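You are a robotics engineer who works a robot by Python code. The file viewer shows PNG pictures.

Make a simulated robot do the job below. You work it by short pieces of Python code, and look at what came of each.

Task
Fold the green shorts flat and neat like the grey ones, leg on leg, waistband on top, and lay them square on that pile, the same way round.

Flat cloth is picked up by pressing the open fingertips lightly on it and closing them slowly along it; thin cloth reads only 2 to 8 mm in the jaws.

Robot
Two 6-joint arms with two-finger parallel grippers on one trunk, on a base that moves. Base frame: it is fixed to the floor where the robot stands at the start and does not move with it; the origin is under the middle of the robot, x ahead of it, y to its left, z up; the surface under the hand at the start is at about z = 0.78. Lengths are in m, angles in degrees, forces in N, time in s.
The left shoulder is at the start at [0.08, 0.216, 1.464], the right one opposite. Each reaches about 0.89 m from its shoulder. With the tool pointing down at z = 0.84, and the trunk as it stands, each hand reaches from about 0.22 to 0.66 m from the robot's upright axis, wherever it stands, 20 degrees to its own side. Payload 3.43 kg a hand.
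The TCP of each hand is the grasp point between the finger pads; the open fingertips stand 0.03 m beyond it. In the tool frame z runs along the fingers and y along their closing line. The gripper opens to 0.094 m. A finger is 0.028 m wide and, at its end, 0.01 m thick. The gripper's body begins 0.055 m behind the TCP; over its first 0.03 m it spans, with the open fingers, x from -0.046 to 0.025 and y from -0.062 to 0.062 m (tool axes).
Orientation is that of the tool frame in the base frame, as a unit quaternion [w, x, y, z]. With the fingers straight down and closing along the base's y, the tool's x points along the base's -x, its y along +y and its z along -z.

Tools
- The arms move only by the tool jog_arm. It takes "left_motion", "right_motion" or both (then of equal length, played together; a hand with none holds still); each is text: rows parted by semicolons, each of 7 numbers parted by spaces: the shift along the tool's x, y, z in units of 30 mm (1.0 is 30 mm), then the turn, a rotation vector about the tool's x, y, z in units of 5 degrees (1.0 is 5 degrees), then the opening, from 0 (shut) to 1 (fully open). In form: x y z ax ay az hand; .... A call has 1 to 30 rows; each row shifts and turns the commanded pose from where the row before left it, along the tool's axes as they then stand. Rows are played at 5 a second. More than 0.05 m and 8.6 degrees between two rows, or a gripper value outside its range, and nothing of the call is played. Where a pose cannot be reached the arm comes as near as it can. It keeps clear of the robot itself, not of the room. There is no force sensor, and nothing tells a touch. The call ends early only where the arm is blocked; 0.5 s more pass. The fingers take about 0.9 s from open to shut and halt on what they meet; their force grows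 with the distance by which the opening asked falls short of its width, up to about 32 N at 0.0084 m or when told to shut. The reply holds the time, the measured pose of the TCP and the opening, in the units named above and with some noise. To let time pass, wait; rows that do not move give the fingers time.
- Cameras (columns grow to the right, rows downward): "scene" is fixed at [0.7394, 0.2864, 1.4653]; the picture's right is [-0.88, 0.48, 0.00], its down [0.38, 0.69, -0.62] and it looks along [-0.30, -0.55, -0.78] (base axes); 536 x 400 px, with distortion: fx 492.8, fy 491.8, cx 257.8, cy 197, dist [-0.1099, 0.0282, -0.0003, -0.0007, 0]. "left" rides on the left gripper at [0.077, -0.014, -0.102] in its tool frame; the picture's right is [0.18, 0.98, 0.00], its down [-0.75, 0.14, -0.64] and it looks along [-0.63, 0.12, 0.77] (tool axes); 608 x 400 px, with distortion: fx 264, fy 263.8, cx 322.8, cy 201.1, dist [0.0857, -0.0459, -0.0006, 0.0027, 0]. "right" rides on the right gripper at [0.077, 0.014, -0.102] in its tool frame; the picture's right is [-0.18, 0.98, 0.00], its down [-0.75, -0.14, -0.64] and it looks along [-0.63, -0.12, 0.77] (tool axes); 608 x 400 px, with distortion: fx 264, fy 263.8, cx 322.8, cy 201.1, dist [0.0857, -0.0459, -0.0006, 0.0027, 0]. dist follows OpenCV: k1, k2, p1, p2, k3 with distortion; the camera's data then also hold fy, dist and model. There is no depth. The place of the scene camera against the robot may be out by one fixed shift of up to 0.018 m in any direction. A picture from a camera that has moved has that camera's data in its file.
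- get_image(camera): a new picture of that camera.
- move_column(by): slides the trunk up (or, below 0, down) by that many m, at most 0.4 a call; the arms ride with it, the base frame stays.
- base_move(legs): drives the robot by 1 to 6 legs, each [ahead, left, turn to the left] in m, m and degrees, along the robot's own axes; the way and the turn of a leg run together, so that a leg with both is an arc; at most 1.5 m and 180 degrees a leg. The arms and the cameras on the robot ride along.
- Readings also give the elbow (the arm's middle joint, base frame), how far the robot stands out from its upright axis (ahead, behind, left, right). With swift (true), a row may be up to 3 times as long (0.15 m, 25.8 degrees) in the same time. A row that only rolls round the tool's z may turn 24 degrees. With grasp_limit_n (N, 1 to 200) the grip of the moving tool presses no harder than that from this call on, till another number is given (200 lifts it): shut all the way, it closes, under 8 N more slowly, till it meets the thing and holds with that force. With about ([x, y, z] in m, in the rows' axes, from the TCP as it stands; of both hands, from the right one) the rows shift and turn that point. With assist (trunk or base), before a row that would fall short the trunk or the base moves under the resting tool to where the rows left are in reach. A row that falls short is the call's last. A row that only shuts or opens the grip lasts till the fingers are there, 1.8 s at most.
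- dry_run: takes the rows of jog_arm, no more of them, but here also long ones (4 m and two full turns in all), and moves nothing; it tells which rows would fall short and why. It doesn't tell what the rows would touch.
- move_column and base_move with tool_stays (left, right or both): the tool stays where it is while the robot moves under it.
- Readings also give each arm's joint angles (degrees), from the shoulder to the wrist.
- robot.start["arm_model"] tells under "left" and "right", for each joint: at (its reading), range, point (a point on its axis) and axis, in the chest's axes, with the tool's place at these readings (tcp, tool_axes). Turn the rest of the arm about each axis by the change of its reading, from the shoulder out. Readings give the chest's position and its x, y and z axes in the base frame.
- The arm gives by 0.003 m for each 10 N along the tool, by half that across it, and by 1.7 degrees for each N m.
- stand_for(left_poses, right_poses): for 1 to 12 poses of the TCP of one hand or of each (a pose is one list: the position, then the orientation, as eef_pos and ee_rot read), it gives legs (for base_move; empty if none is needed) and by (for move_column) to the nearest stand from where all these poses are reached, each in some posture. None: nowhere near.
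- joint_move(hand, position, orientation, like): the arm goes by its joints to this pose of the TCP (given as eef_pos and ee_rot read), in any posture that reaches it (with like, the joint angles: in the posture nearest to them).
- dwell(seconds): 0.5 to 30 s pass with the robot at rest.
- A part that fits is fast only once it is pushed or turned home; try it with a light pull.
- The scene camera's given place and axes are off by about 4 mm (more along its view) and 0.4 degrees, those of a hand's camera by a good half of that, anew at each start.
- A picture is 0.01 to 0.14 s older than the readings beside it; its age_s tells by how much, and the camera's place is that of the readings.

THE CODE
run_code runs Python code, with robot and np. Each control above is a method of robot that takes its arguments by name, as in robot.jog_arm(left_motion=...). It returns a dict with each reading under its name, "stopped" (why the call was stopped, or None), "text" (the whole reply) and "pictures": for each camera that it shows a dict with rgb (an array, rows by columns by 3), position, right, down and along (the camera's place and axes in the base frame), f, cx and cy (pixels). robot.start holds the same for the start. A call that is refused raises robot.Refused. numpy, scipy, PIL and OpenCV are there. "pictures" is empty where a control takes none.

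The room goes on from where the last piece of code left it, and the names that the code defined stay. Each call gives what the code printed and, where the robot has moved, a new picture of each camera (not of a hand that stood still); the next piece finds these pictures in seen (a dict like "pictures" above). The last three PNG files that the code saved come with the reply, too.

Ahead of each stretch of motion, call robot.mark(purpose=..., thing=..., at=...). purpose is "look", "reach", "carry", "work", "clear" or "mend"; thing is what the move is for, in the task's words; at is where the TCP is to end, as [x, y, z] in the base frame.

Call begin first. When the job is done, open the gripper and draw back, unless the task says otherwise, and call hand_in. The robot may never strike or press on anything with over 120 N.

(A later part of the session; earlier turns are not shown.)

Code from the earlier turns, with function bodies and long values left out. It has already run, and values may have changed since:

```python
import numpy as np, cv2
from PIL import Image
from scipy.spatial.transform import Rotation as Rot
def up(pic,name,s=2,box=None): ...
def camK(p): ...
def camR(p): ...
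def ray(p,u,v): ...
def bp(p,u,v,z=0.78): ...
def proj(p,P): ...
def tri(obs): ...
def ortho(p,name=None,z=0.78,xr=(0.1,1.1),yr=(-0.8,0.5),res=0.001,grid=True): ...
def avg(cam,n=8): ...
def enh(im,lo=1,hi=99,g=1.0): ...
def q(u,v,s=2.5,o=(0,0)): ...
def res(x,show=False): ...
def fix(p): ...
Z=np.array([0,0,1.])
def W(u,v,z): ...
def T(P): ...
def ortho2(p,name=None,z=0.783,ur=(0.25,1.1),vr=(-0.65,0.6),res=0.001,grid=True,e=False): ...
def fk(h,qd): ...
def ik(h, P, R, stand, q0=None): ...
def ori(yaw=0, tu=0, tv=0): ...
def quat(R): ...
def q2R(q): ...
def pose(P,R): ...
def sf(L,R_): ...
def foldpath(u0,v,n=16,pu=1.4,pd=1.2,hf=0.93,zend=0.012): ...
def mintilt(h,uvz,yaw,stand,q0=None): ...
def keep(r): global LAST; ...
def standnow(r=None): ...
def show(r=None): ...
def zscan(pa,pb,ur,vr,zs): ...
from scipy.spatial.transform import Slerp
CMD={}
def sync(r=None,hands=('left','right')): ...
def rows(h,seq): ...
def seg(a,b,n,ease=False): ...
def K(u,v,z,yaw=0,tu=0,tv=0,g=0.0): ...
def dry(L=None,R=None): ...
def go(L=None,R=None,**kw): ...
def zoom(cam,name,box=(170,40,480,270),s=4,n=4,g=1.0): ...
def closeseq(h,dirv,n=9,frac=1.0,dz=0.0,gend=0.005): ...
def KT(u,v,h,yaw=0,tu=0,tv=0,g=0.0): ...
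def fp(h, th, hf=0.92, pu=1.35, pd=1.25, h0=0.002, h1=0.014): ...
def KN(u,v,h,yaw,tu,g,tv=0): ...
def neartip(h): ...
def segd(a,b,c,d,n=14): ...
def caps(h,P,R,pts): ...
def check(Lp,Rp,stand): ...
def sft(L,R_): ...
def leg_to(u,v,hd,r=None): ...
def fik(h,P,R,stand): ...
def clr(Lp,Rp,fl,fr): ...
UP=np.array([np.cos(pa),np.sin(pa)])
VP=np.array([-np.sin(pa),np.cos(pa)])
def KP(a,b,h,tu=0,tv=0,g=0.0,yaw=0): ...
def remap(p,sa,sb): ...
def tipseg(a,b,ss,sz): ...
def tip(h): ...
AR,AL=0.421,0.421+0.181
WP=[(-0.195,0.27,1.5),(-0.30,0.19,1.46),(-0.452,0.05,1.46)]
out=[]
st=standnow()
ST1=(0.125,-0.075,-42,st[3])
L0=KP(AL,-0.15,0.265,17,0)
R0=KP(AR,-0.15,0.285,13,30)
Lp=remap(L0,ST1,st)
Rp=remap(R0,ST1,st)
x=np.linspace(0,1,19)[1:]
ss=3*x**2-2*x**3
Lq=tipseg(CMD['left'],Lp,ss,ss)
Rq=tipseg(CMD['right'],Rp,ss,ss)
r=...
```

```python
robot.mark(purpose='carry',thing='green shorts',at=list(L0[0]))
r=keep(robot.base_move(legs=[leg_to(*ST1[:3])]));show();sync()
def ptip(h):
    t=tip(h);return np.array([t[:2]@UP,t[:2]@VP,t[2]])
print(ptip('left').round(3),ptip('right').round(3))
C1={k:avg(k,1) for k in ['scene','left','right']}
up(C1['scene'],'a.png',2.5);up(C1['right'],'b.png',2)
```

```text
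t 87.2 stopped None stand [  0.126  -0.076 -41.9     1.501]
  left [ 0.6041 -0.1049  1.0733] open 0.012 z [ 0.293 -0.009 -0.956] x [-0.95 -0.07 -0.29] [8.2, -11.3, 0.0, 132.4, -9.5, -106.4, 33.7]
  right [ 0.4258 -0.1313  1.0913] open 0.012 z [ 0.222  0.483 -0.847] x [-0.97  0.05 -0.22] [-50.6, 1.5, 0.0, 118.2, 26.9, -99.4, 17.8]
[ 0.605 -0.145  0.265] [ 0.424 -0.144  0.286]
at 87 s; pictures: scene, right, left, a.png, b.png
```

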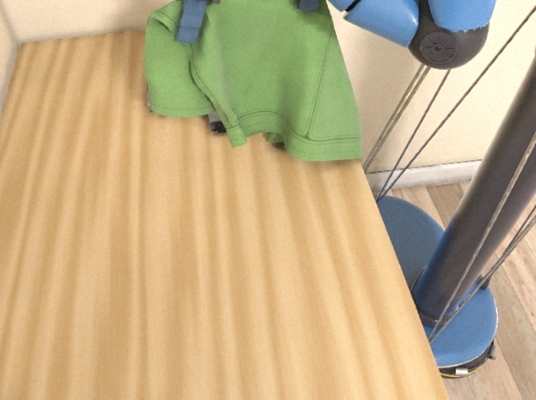

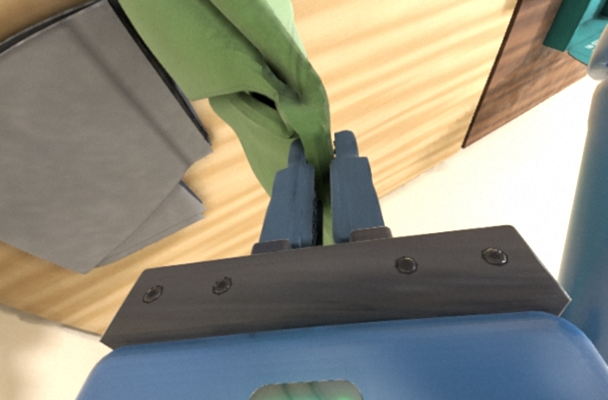

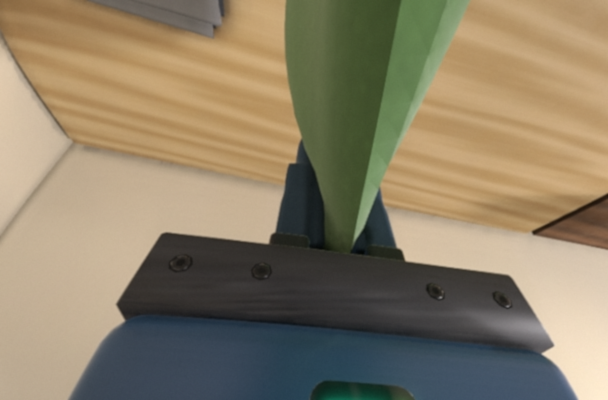

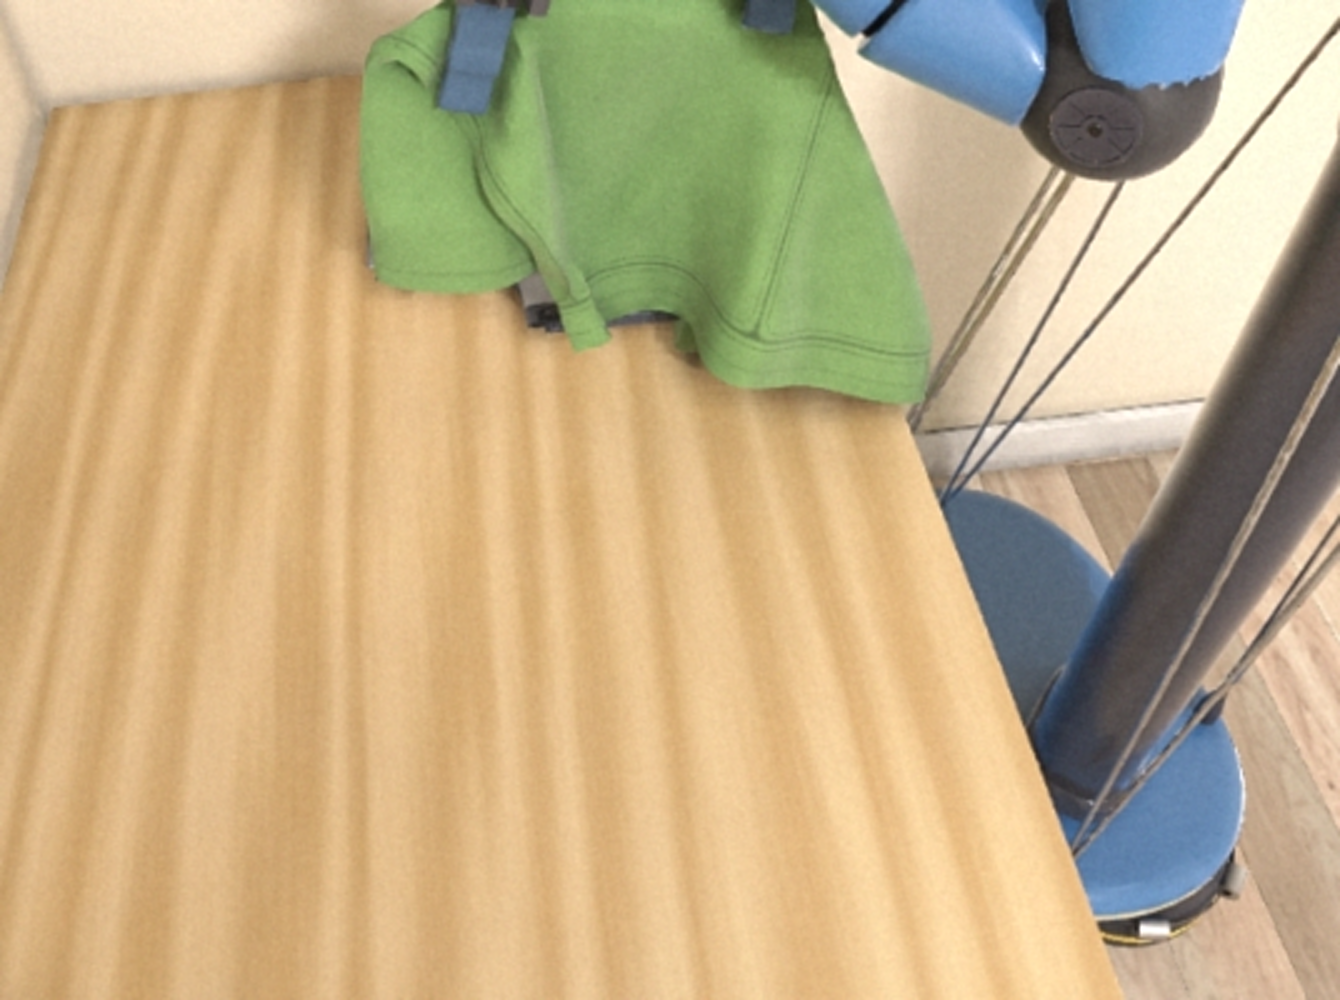

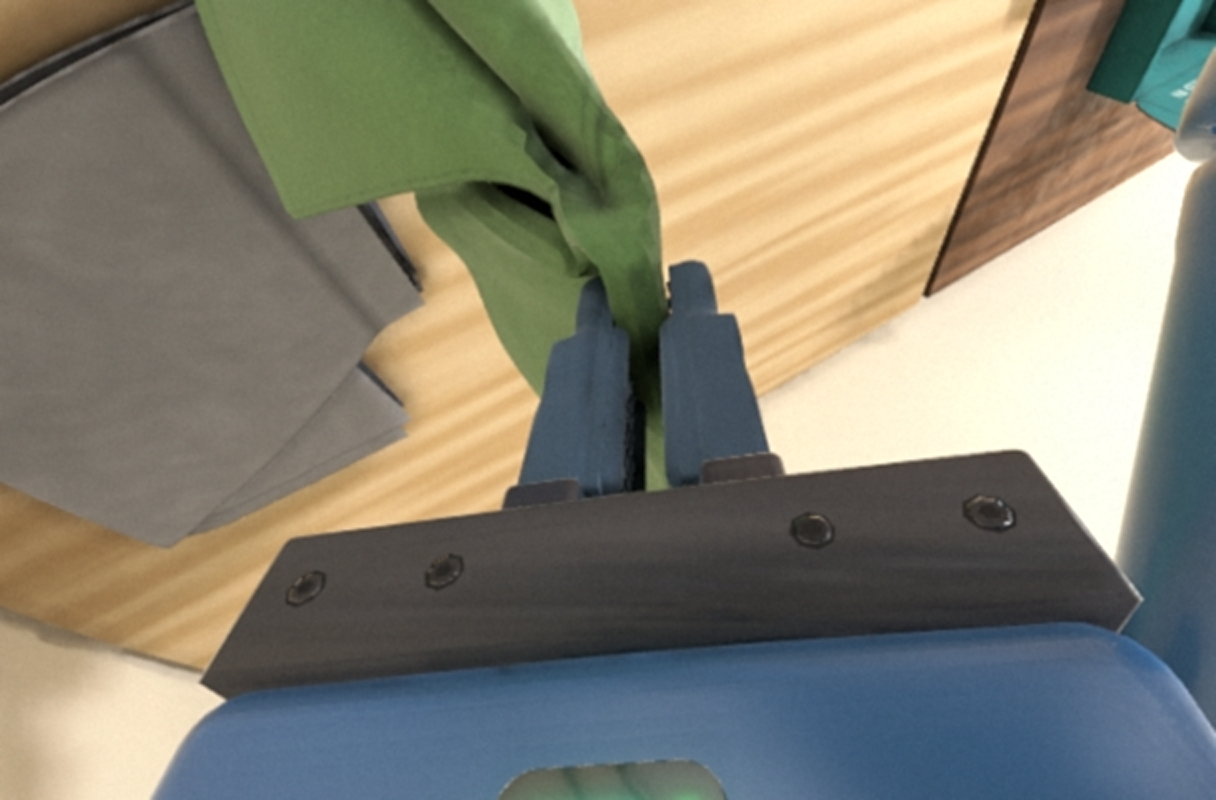

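```python
r=keep(robot.dwell(seconds=1.5));show()
C1={k:avg(k,1) for k in ['scene','left','right']}
im=C1['scene']['rgb'][0:200,120:420];Image.fromarray(cv2.resize(enh(im,g=0.9),None,fx=4.5,fy=4.5,interpolation=cv2.INTER_CUBIC)).save('a.png')
up(C1['right'],'b.png',2)
```

```text
t 91.8 stopped None stand [  0.126  -0.076 -41.9     1.501]
  left [ 0.6025 -0.109   1.074 ] open 0.012 z [ 0.294 -0.003 -0.956] x [-0.95 -0.07 -0.29] [8.1, -11.3, 0.0, 132.4, -9.6, -106.4, 33.7]
  right [ 0.4241 -0.1356  1.0915] open 0.012 z [ 0.223  0.487 -0.845] x [-0.97  0.06 -0.23] [-50.5, 1.5, 0.0, 118.3, 27.0, -99.4, 17.7]
at 92 s; pictures: scene, a.png, b.png
```

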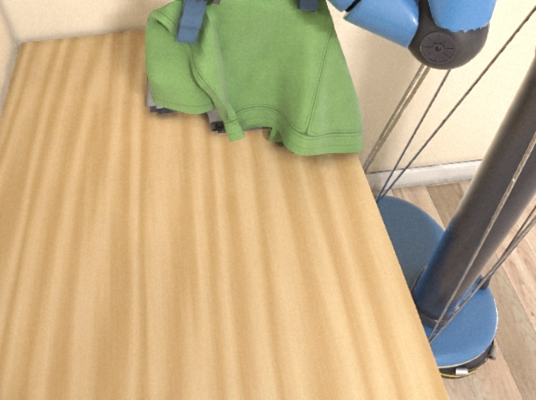

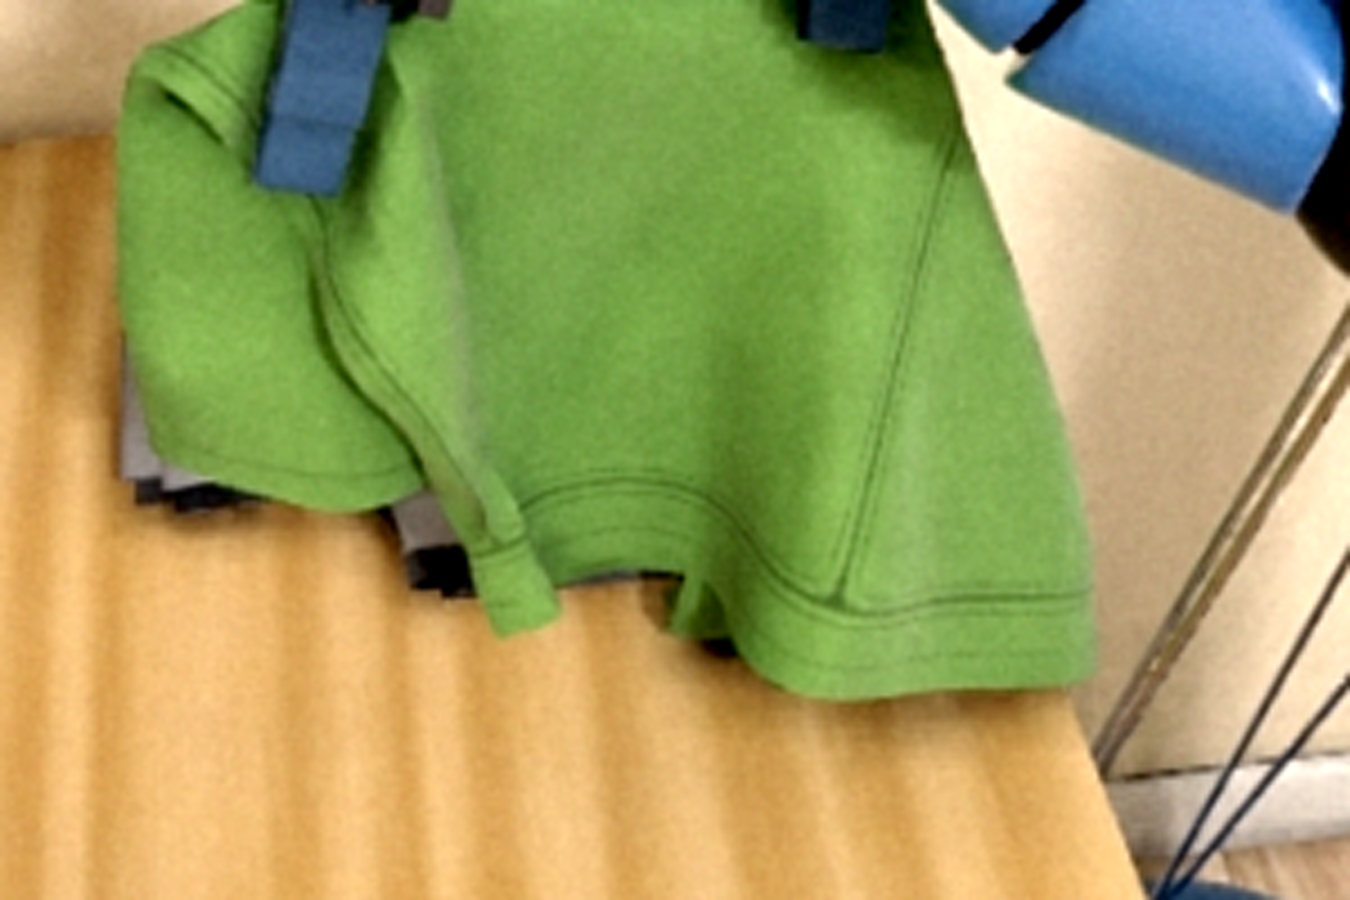

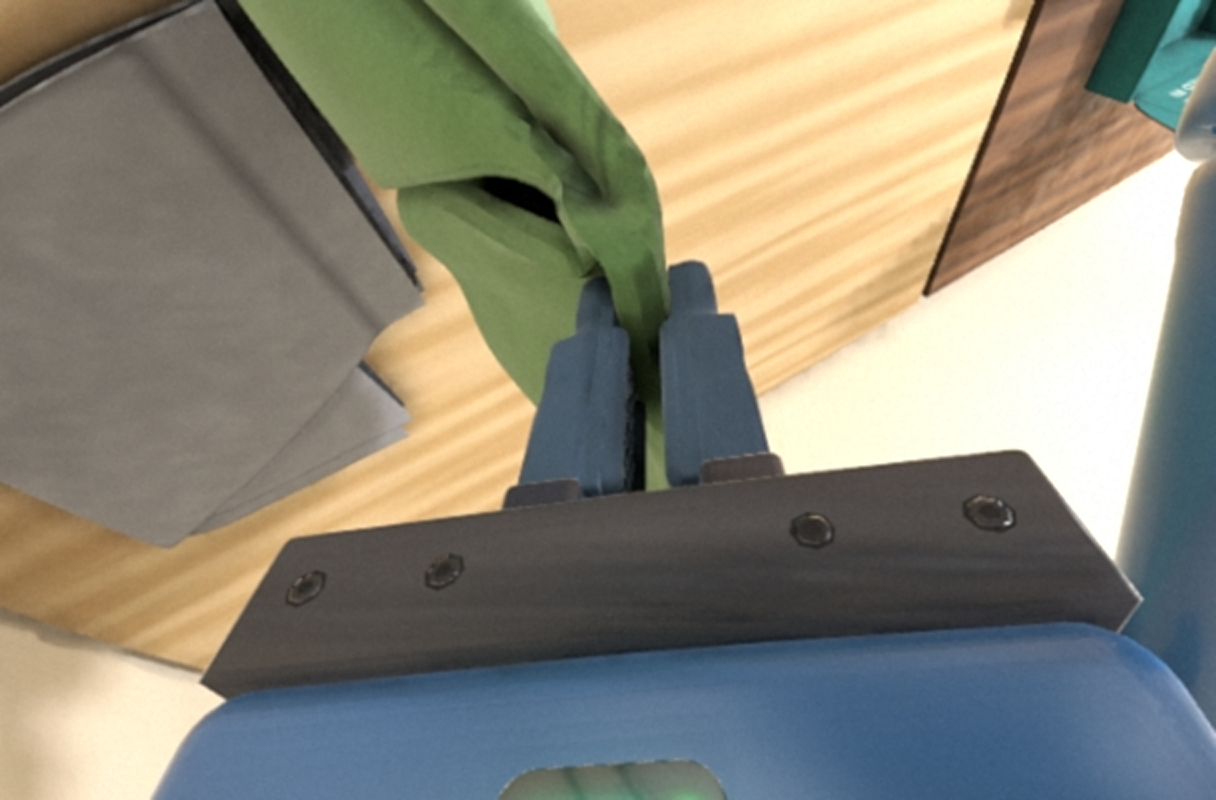

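```python
sync();st=standnow();ST2=(0.16,0.12,-24,st[3])
La=remap(CMD['left'],st,ST2);Ra=remap(CMD['right'],st,ST2)
print(T(La[0]).round(3),T(Ra[0]).round(3),leg_to(*ST2[:3]))
for cz in [1.5,1.45,1.40]:
  for (lu,lv,ru,rv,h) in [(0.72,0.15,0.55,0.09,0.19),(0.80,0.04,0.64,-0.04,0.12),(0.83,-0.04,0.68,-0.13,0.03),(0.80,-0.02,0.65,-0.11,0.03)]:
    ok,c,ql,qr,_,_=check(KT(lu,lv,h,28,17),KT(ru,rv,h+0.01,28,22,15),(*ST2[:3],cz));print(cz,lu,ok,c,ql[[0,3,5]],qr[[0,3,5]])
```

```text
[0.623 0.235 1.074] [0.462 0.155 1.091] [-0.0784008109765948, 0.18334959973774656, 17.9]
1.5 0.72 True 0.042 [  2. 106. -91.] [-48. 107. -80.]
1.5 0.8 True 0.091 [ -7.  67. -73.] [-26.  84. -69.]
1.5 0.83 False 0.085 [-12.  12. -32.] [-14.  47. -51.]
1.5 0.8 False 0.087 [-12.  12. -39.] [-16.  58. -54.]
1.45 0.72 True 0.031 [   2.  113. -100.] [-48. 114. -89.]
1.45 0.8 True 0.082 [ -7.  77. -82.] [-26.  93. -78.]
1.45 0.83 False 0.088 [-12.  12. -45.] [-14.  63. -62.]
1.45 0.8 True 0.088 [-13.  44. -61.] [-16.  72. -64.]
1.4 0.72 True 0.022 [   2.  119. -109.] [-48. 120. -98.]
1.4 0.8 True 0.073 [ -7.  85. -91.] [-26. 100. -87.]
1.4 0.83 True 0.088 [-12.  44. -66.] [-14.  75. -72.]
1.4 0.8 True 0.088 [-13.  59. -72.] [-16.  83. -73.]
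at 92 s; pictures: none, as the robot has not moved
```

```python
ST2=(0.12,0.0,-8,st[3])
print(T(remap(CMD['left'],st,ST2)[0]).round(3),T(remap(CMD['right'],st,ST2)[0]).round(3))
robot.mark(purpose='mend',thing='green shorts',at=list(remap(CMD['left'],st,ST2)[0]))
r=keep(robot.base_move(legs=[leg_to(*ST2[:3])]));show();sync()
up(avg('scene',1),'a.png',2)
```

```text
[0.534 0.238 1.074] [0.401 0.116 1.091]
t 94.9 stopped None stand [ 1.190e-01  5.000e-03 -8.000e+00  1.501e+00]
  left [0.5359 0.2385 1.074 ] open 0.009 z [ 0.247  0.154 -0.957] x [-0.76 -0.59 -0.29] [8.4, -11.4, 0.0, 132.4, -9.2, -106.3, 33.5]
  right [0.4023 0.1166 1.0914] open 0.0117 z [-0.084  0.529 -0.845] x [-0.84 -0.5  -0.23] [-50.5, 1.5, 0.0, 118.2, 27.0, -99.4, 17.7]
at 95 s; pictures: scene, right, left, a.png
```

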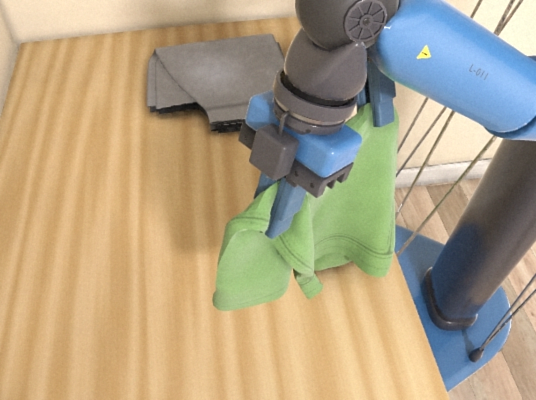

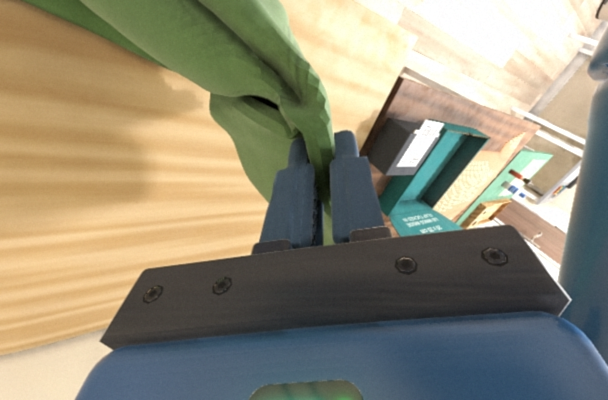

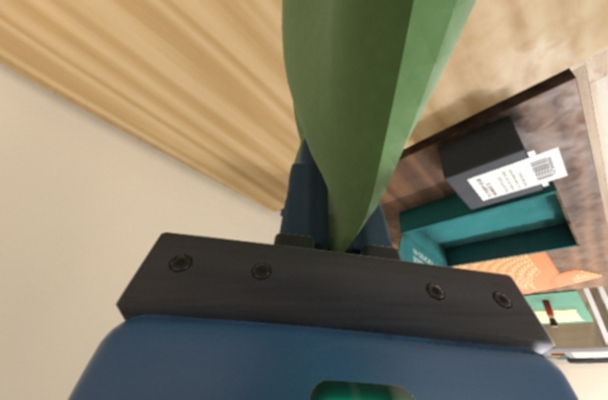

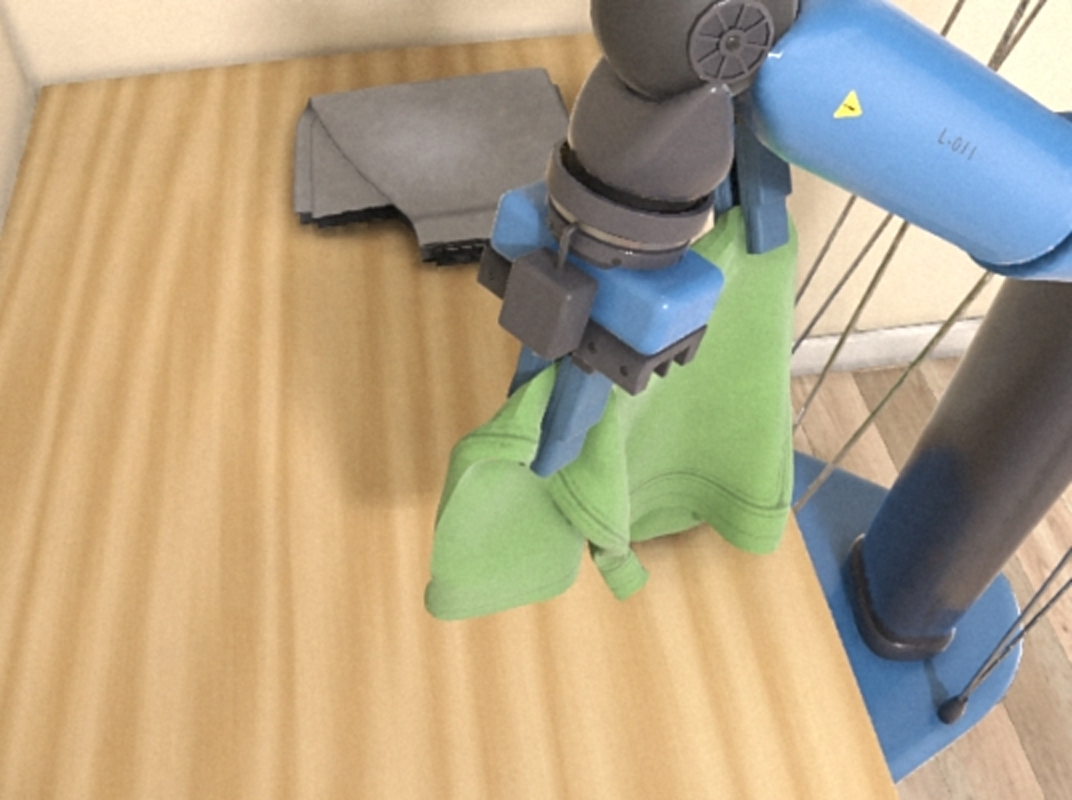

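```python
def spline(keys,n):
    # keys: list of (P,R,g); smooth path through the fingertip points
    from scipy.interpolate import PchipInterpolator as PI
    tp=np.array([k[0]+0.03*k[1][:,2] for k in keys]);t=np.arange(len(keys))/(len(keys)-1)
    f=PI(t,tp);sl=Slerp(t,Rot.from_matrix([k[1] for k in keys]));o=[]
    for s in np.linspace(0,1,n+1)[1:]:
        s=min(1,0.6*s+0.4*(3*s*s-2*s**3));R=sl(s).as_matrix();o.append((f(s)-0.03*R[:,2],R,float(np.interp(s,t,[k[2] for k in keys]))))
    return o
st=standnow()
Lq=spline([CMD['left'],KT(0.65,0.245,0.185,42,16,6),KT(0.745,0.25,0.125,48,20,4)],14)
Rq=spline([CMD['right'],KT(0.52,0.122,0.205,42,5,26),KT(0.63,0.11,0.145,48,16,22)],14)
print([(bool(c[0]),float(c[1])) for c in [check(a,b,st) for a,b in zip(Lq[1::3],Rq[1::3])]])
r=dry(Lq,Rq)
if 'every row' in r['text']:
    robot.mark(purpose='mend',thing='green shorts',at=list(Lq[-1][0]))
    go(Lq,Rq);up(avg('scene',2),'a.png',2.5)
```

```text
[(True, 0.029), (True, 0.038), (True, 0.051), (True, 0.065), (True, 0.075)]
every row is in reach
t 100.9 stopped None stand [ 1.190e-01  5.000e-03 -8.000e+00  1.501e+00]
  left [0.7351 0.249  0.9332] open 0.009 z [ 0.34   0.067 -0.938] x [-0.63 -0.72 -0.28] [11.9, 13.2, 0.0, 78.0, -2.7, -71.1, 43.6]
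  right [0.622  0.0997 0.9519] open 0.0108 z [ 0.273  0.358 -0.893] x [-0.64 -0.62 -0.45] [-40.0, 18.5, 0.0, 72.1, 10.1, -65.7, -15.1]
  err left [0.0003 0.001  0.0001]
  err right [0.0003 0.0005 0.0002]
at 101 s; pictures: scene, right, left, a.png
```

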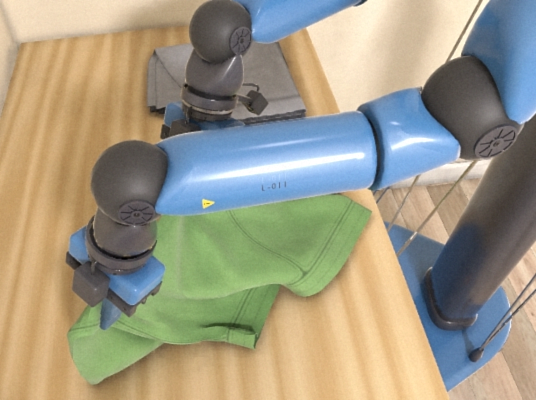

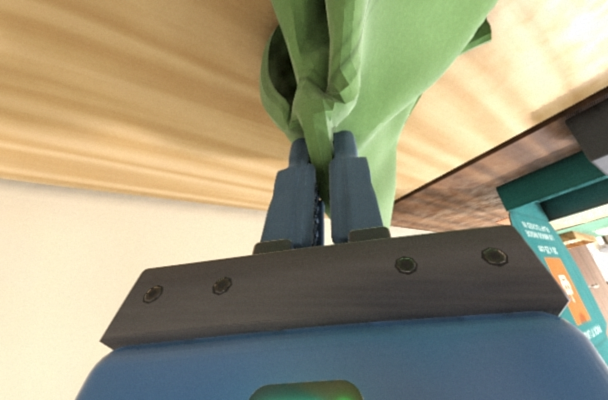

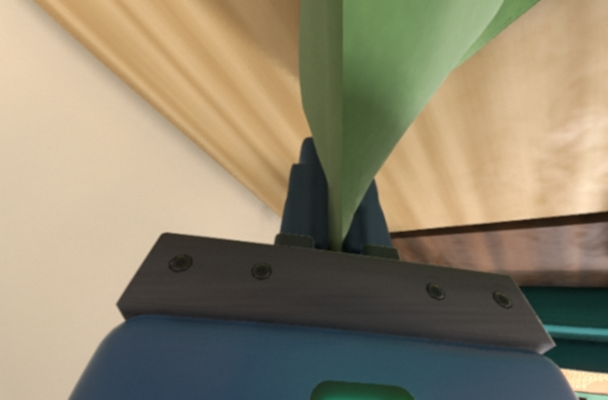

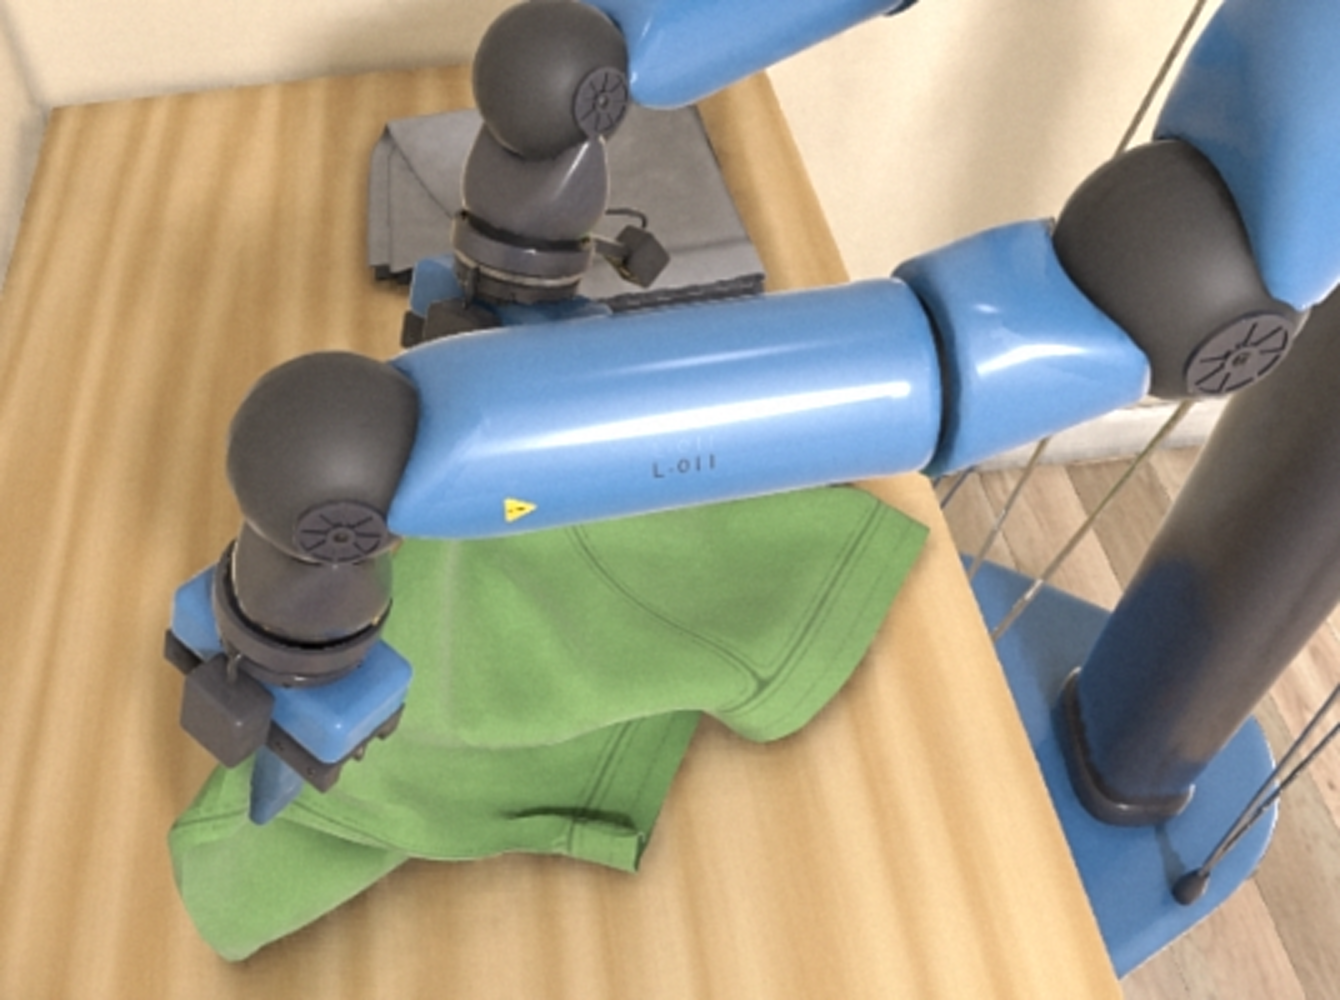

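```python
D1=avg('scene',6);ortho2(D1,'a.png',z=0.787,ur=(0.28,0.88),vr=(-0.2,0.42),res=0.0005);
```

```text
at 101 s; pictures: a.png
```

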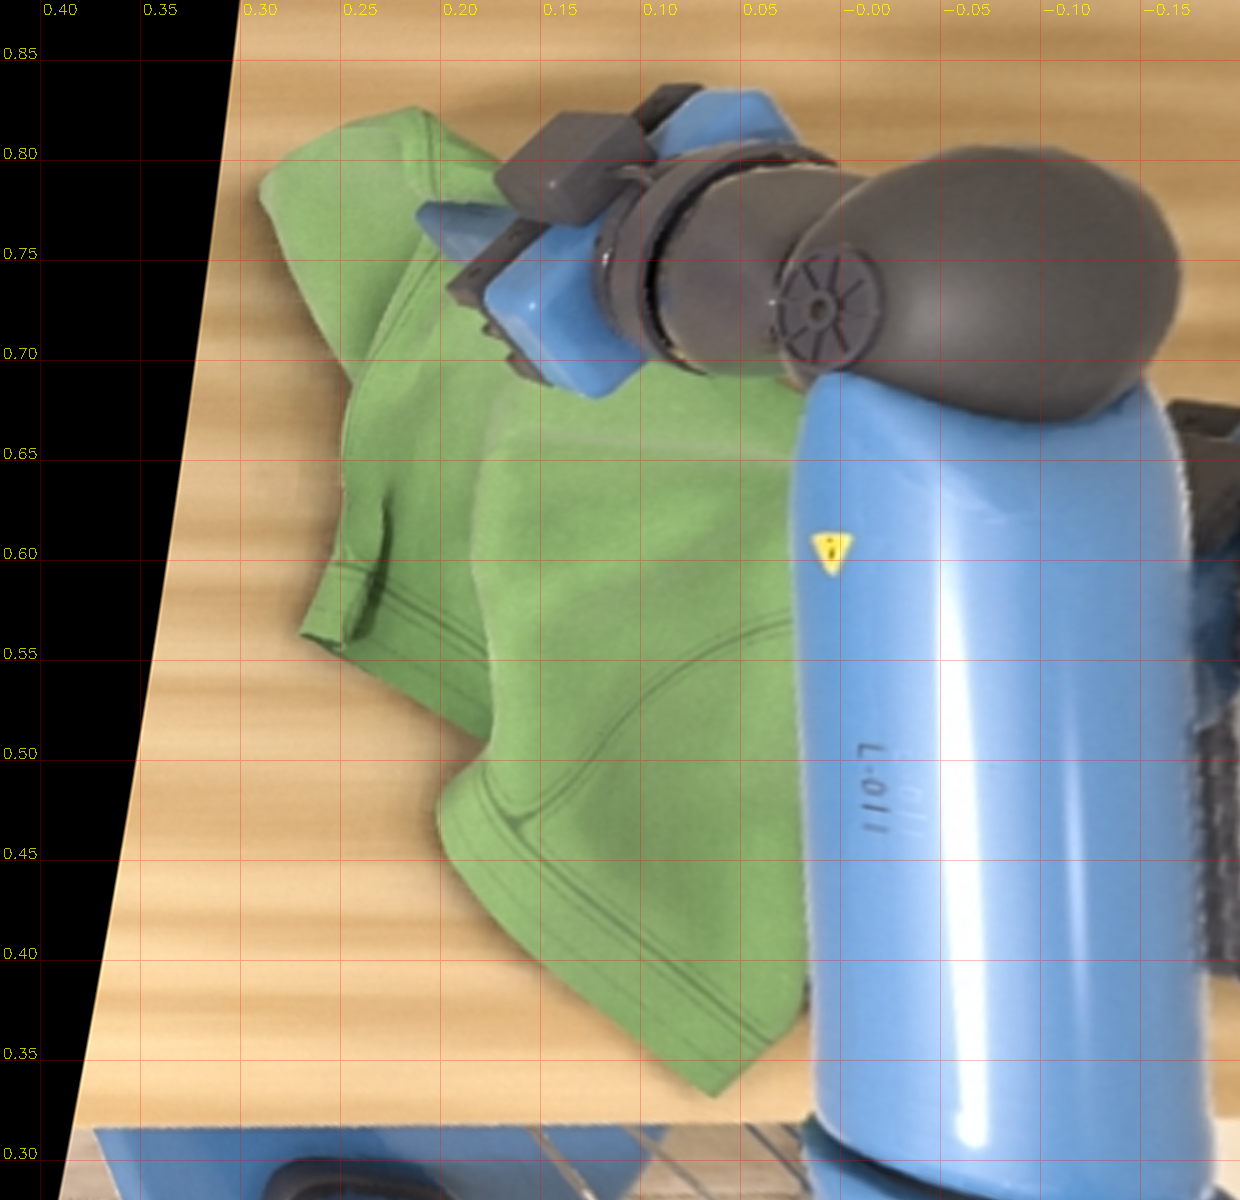

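```python
Lq=spline([CMD['left'],KT(0.81,0.245,0.115,50,22,2)],6)
Rq=spline([CMD['right'],KT(0.705,0.10,0.13,50,22,20)],6)
r=dry(Lq,Rq)
if 'every row' in r['text']:
    robot.mark(purpose='mend',thing='green shorts',at=list(Lq[-1][0]-Z*0.08))
    go(Lq,Rq)
    r=keep(robot.move_column(by=-0.065));sync()
    Lq=spline([CMD['left'],KT(0.83,0.24,0.045,50,22,2,g=0.0)],2)+[KT(0.835,0.24,0.045,50,22,2,g=0.05),KT(0.835,0.24,0.055,50,22,2,g=0.07),KT(0.83,0.245,0.085,50,22,2,g=0.07),KT(0.815,0.25,0.12,50,20,2,g=0.07),KT(0.785,0.26,0.15,52,18,2,g=0.07)]
    Rq=spline([CMD['right'],KT(0.73,0.095,0.055,50,24,18,g=0.0)],2)+[KT(0.735,0.095,0.055,50,24,18,g=0.05),KT(0.735,0.095,0.065,50,24,18,g=0.07),KT(0.73,0.09,0.095,50,23,17,g=0.07),KT(0.71,0.08,0.13,50,20,15,g=0.07),KT(0.68,0.06,0.155,50,17,12,g=0.07)]
    r=dry(Lq,Rq)
    if 'every row' in r['text']:
        go(Lq,Rq,grasp_limit_n=200)
    D1=avg('scene',4);ortho2(D1,'a.png',z=0.787,ur=(0.28,0.92),vr=(-0.2,0.42),res=0.0005);
```

```text
every row is in reach
t 103.1 stopped None stand [ 1.190e-01  5.000e-03 -8.000e+00  1.501e+00]
  left [0.7992 0.245  0.9229] open 0.009 z [ 0.374  0.037 -0.927] x [-0.6  -0.75 -0.27] [11.7, 24.4, 0.0, 59.2, -0.8, -61.6, 46.0]
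  right [0.6944 0.0914 0.9365] open 0.0099 z [ 0.373  0.32  -0.871] x [-0.6  -0.63 -0.49] [-36.9, 28.2, 0.0, 53.3, 7.3, -52.8, -20.0]
  err left [0.0004 0.001  0.0001]
  err right [0.0007 0.0009 0.0004]
every row is in reach
t 106.9 stopped None stand [ 1.190e-01  5.000e-03 -8.000e+00  1.435e+00]
  left [0.7748 0.2597 0.959 ] open 0.0705 z [ 0.311  0.025 -0.95 ] x [-0.58 -0.78 -0.21] [13.8, 21.7, 0.0, 82.4, 0.3, -85.9, 46.1]
  right [0.6704 0.0539 0.963 ] open 0.0696 z [ 0.297  0.197 -0.934] x [-0.61 -0.71 -0.34] [-36.1, 24.3, 0.0, 78.6, 2.0, -82.1, -20.4]
  err left [-0.0009  0.0007  0.0005]
  err right [-0.0008 -0.0001 -0.0001]
at 107 s; pictures: scene, right, left, a.png
```

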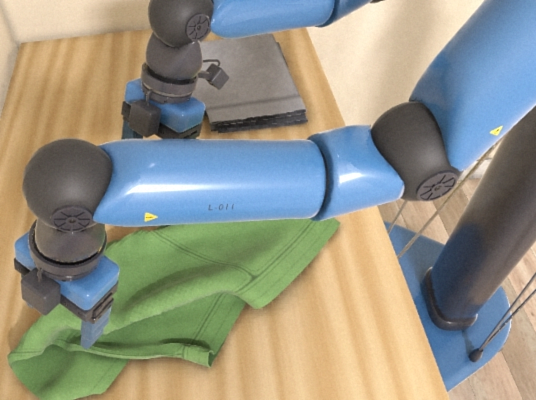

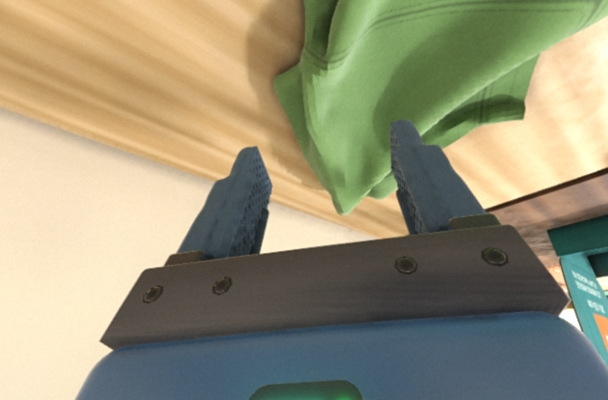

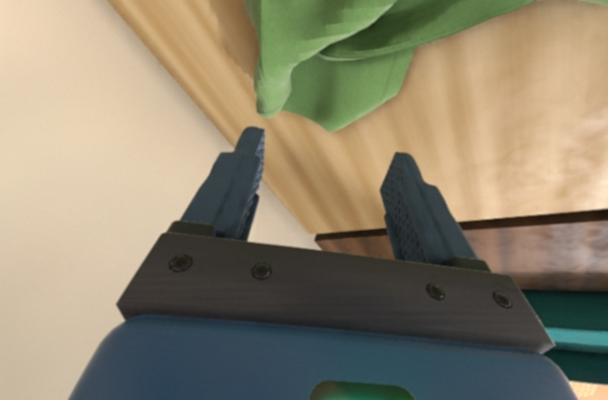

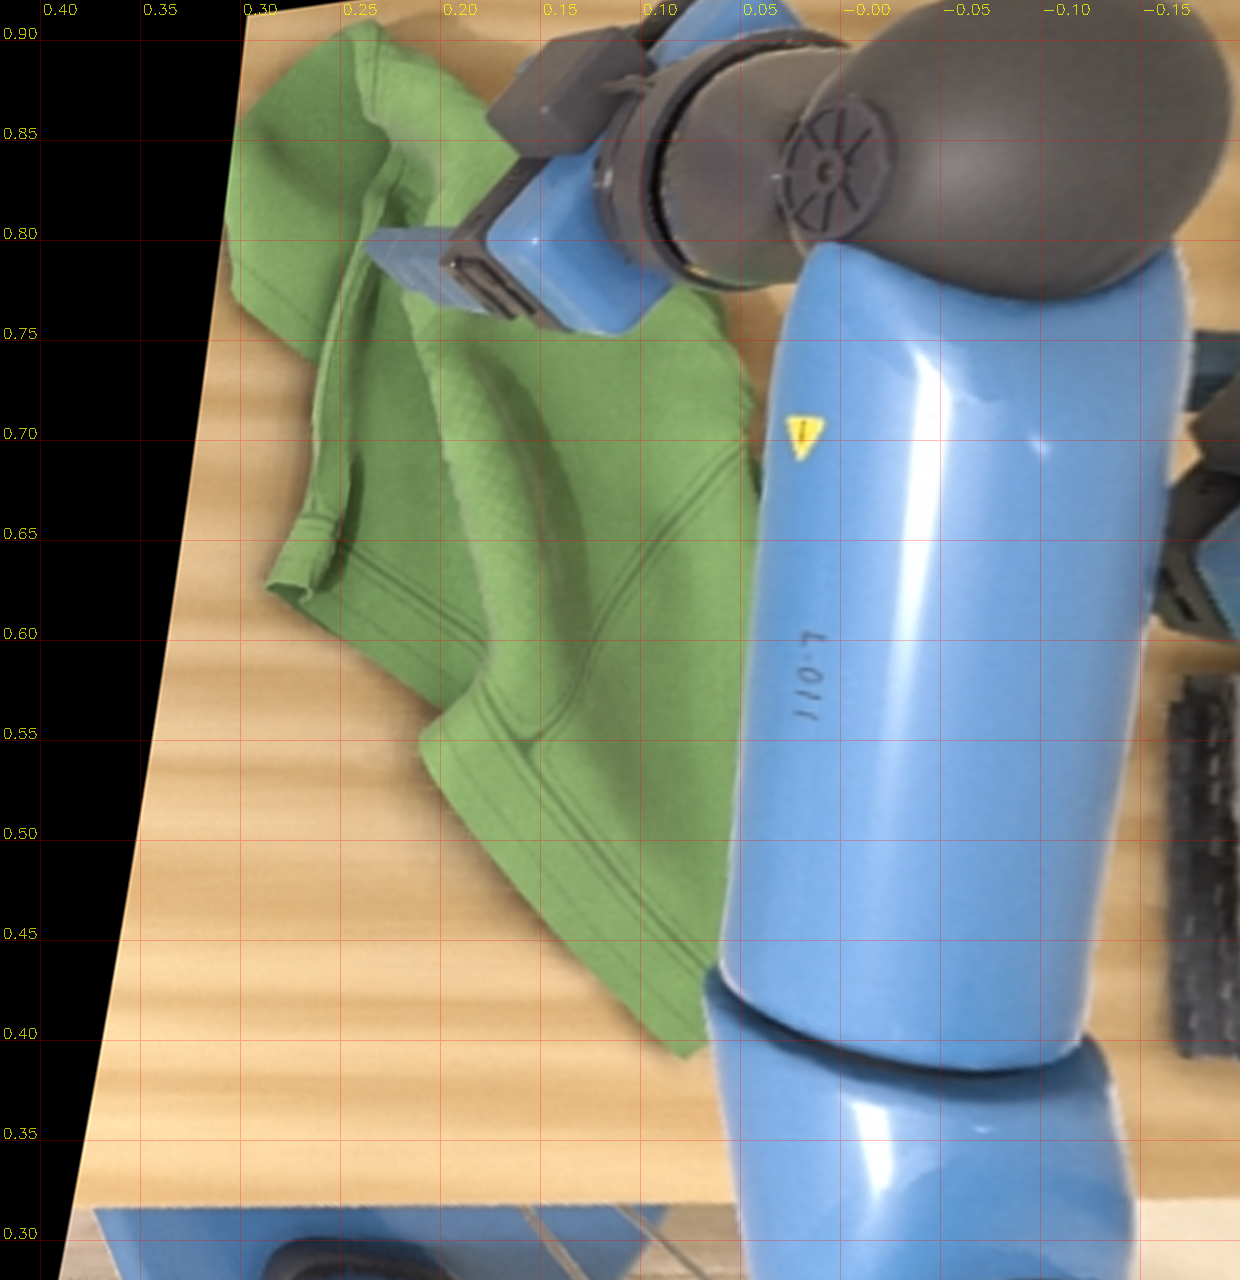

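```python
st=standnow();ST3=(-0.06,0.15,0,1.38)
def rep(Lp,Rp,s):
    ok,c,ql,qr,pl,pr=check(Lp,Rp,s);print(ok,c,ql,qr,'elb',pl[3].round(2),pr[3].round(2))
rep(KT(0.642,0.219,0.002,-90-32,18),KT(0.444,0.062,0.002,90-50,0),ST3)
rep(KT(0.318,0.29,0.002,-90,0),KT(0.318,0.0,0.002,90,0),ST3)
rep(KT(0.305,0.32,0.003,-90,65),KT(0.305,-0.03,0.003,90,65),ST3)
rep(KT(0.72,0.32,0.5,-90,50),KT(0.72,-0.03,0.5,90,50),ST3)
rep(KT(0.55,0.32,0.3,-90,50),KT(0.55,-0.03,0.3,90,50),ST3)
# right hand over its corner from the present stand
Rq=seg(CMD['right'],KT(0.45,0.04,0.10,40,0,g=0.0),8);Lq=seg(CMD['left'],KT(0.645,0.225,0.10,58,18,g=0.0),8)
dry(Lq,Rq);
```

```text
True 0.09 [ -15.   46.    0.   23.   -6.  -52. -104.] [-17.  14.   0.  79.   0. -93. -23.] elb [0.3  0.29 1.15] [ 0.14 -0.03  1.04]
True 0.19 [-14.  -8.   0. 105.   0. -97. -76.] [-12.  -8.   0. 105.   0. -97. -78.] elb [0.01 0.37 1.02] [ 0.01 -0.07  1.02]
True 0.25 [-32. -35.   0.  97. -88. -29.  12.] [-26. -36.   0.  98. -91. -24.  13.] elb [-0.13  0.46  1.06] [-0.14 -0.15  1.06]
True 0.25 [ -5.  53.   0.  93.  -4. -95. -87.] [ -4.  53.   0.  93.  -3. -96. -88.] elb [0.33 0.34 1.19] [ 0.33 -0.04  1.19]
True 0.25 [ -7.  11.   0. 125.  -6. -86. -85.] [ -6.  11.   0. 125.  -4. -86. -86.] elb [0.12 0.35 1.03] [ 0.12 -0.06  1.03]
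every row is in reach
at 107 s; pictures: scene
```

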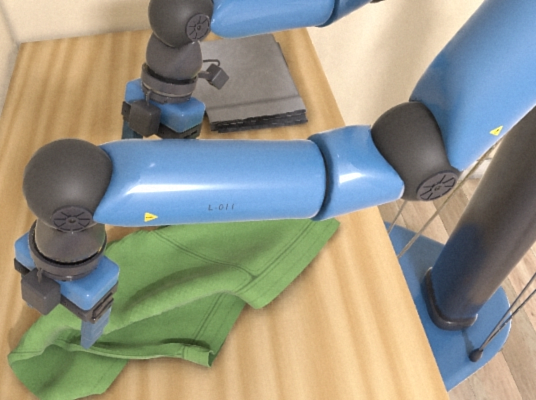

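```python
ST3=(-0.10,0.15,0,1.27)
rep(KT(0.642,0.219,0.002,58,22),KT(0.444,0.062,0.002,40,5),ST3)
rep(KT(0.318,0.29,0.002,90,5),KT(0.318,0.0,0.002,90,5),ST3)
rep(KT(0.305,0.32,0.003,90,62),KT(0.305,-0.03,0.003,90,62),ST3)
rep(KT(0.70,0.32,0.5,90,55),KT(0.70,-0.03,0.5,90,55),ST3)
rep(KT(0.55,0.32,0.3,90,55),KT(0.55,-0.03,0.3,90,55),ST3)
rep(KT(0.42,0.32,0.15,90,58),KT(0.42,-0.03,0.15,90,58),ST3)
Lp=KT(0.642,0.222,0.20,58,22,g=0.0);Rp=KT(0.448,0.055,0.20,40,8,8,g=0.0)
s0=np.array(standnow());s1=np.array([*ST3[:3],s0[3]])
for a in np.linspace(0,1,3): rep(Lp,Rp,tuple(s0+(s1-s0)*a))
Lq=seg(CMD['left'],Lp,8,True);Rq=seg(CMD['right'],Rp,8,True)
dry(Lq,Rq);print(leg_to(*ST3[:3]))
```

```text
True 0.089 [-14.  43.   0.  48.  -6. -70.  73.] [ -16.   19.    0.   92.   -1. -106.  -24.] elb [0.25 0.3  1.03] [ 0.13 -0.02  0.94]
True 0.19 [ -13.   -2.    0.  118.   -1. -112.  103.] [ -12.   -2.    0.  119.   -1. -112.  -79.] elb [0.01 0.36 0.91] [ 0.   -0.06  0.91]
True 0.25 [-21. -37.   0. 122. -39. -31. 135.] [-17. -37.   0. 122. -33. -28. -52.] elb [-0.19  0.43  0.96] [-0.2  -0.12  0.96]
True 0.25 [ -5.  66.   0.  86.  -4. -96.  92.] [ -4.  65.   0.  86.  -3. -97. -88.] elb [0.32 0.34 1.15] [ 0.32 -0.04  1.15]
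True 0.25 [ -7.  25.   0. 124.  -6. -95.  93.] [ -5.  25.   0. 125.  -4. -95. -87.] elb [0.17 0.34 0.96] [ 0.17 -0.05  0.96]
True 0.25 [-11. -12.   0. 136. -10. -67. 100.] [ -8. -12.   0. 136.  -8. -66. -82.] elb [-0.06  0.37  0.91] [-0.06 -0.07  0.91]
True 0.06 [ 11.  -1.   0. 120.   1. -98.  56.] [ -52.    3.    0.  118.    0. -110.    5.] elb [0.26 0.21 1.07] [ 0.21 -0.18  1.08]
True 0.091 [ -4.  18.   0.  96.  -3. -92.  65.] [ -30.    8.    0.  112.    4. -110.  -12.] elb [0.25 0.27 1.1 ] [ 0.15 -0.11  1.08]
True 0.117 [-14.  43.   0.  55.  -5. -76.  72.] [ -11.   17.    0.   99.    6. -107.  -26.] elb [0.24 0.3  1.19] [ 0.12 -0.04  1.1 ]
every row is in reach
[-0.22840054049243289, 0.12996496613214653, 8.0]
at 107 s; pictures: scene
```

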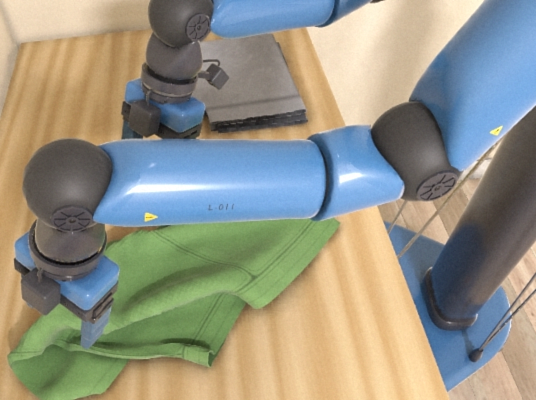

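```python
robot.mark(purpose='mend',thing='green shorts',at=list(KT(0.642,0.219,0.002,58,22)[0]))
r=go(Lq,Rq)
r=keep(robot.base_move(legs=[leg_to(*ST3[:3])],tool_stays='both'));show()
if not r['stopped']:
    D2={k:avg(k,2) for k in ['scene','left','right']}
    r=keep(robot.move_column(by=-0.14));show();sync()
    D3={k:avg(k,3) for k in ['scene','left','right']}
    ortho2(D3['scene'],'a.png',z=0.787,ur=(0.28,0.92),vr=(-0.2,0.42),res=0.0005)
    ortho2(D3['left'],'b.png',z=0.785,ur=(0.45,0.8),vr=(0.08,0.38),res=0.0004)
    ortho2(D3['right'],'c.png',z=0.785,ur=(0.28,0.62),vr=(-0.1,0.22),res=0.0004)
```

```text
t 109.0 stopped None stand [ 1.190e-01  5.000e-03 -8.000e+00  1.435e+00]
  left [0.6299 0.2225 1.0073] open 0.0 z [ 0.377 -0.003 -0.926] x [-0.49 -0.85 -0.2 ] [11.2, -1.1, 0.0, 120.9, 1.4, -97.6, 55.5]
  right [0.4442 0.05   1.0082] open 0.0 z [ 0.14   0.133 -0.981] x [-0.76 -0.62 -0.19] [-52.8, 3.1, 0.0, 118.3, -0.3, -110.3, 5.1]
  err left [-0.0009  0.0005 -0.0005]
  err right [ 0.0003 -0.0008 -0.0012]
t 114.9 stopped None stand [-0.097  0.146 -0.3    1.435]
  left [0.6317 0.221  1.0071] open 0.0 z [ 0.378 -0.004 -0.926] x [-0.49 -0.85 -0.2 ] [-13.9, 41.7, 0.0, 56.5, -5.2, -76.4, 72.4]
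  right [0.4455 0.0494 1.0084] open 0.0 z [ 0.135  0.137 -0.981] x [-0.76 -0.62 -0.19] [-11.7, 17.4, 0.0, 99.3, 6.4, -107.3, -25.6]
t 117.2 stopped None stand [-0.097  0.146 -0.3    1.295]
  left [0.6311 0.2213 0.8683] open 0.0 z [ 0.379 -0.003 -0.925] x [-0.49 -0.85 -0.2 ] [-13.8, 41.7, 0.0, 56.4, -5.2, -76.4, 72.4]
  right [0.4447 0.0496 0.8695] open 0.0 z [ 0.138  0.136 -0.981] x [-0.76 -0.62 -0.19] [-11.7, 17.4, 0.0, 99.3, 6.4, -107.2, -25.6]
at 117 s; pictures: scene, right, left, a.png, b.png, c.png
```

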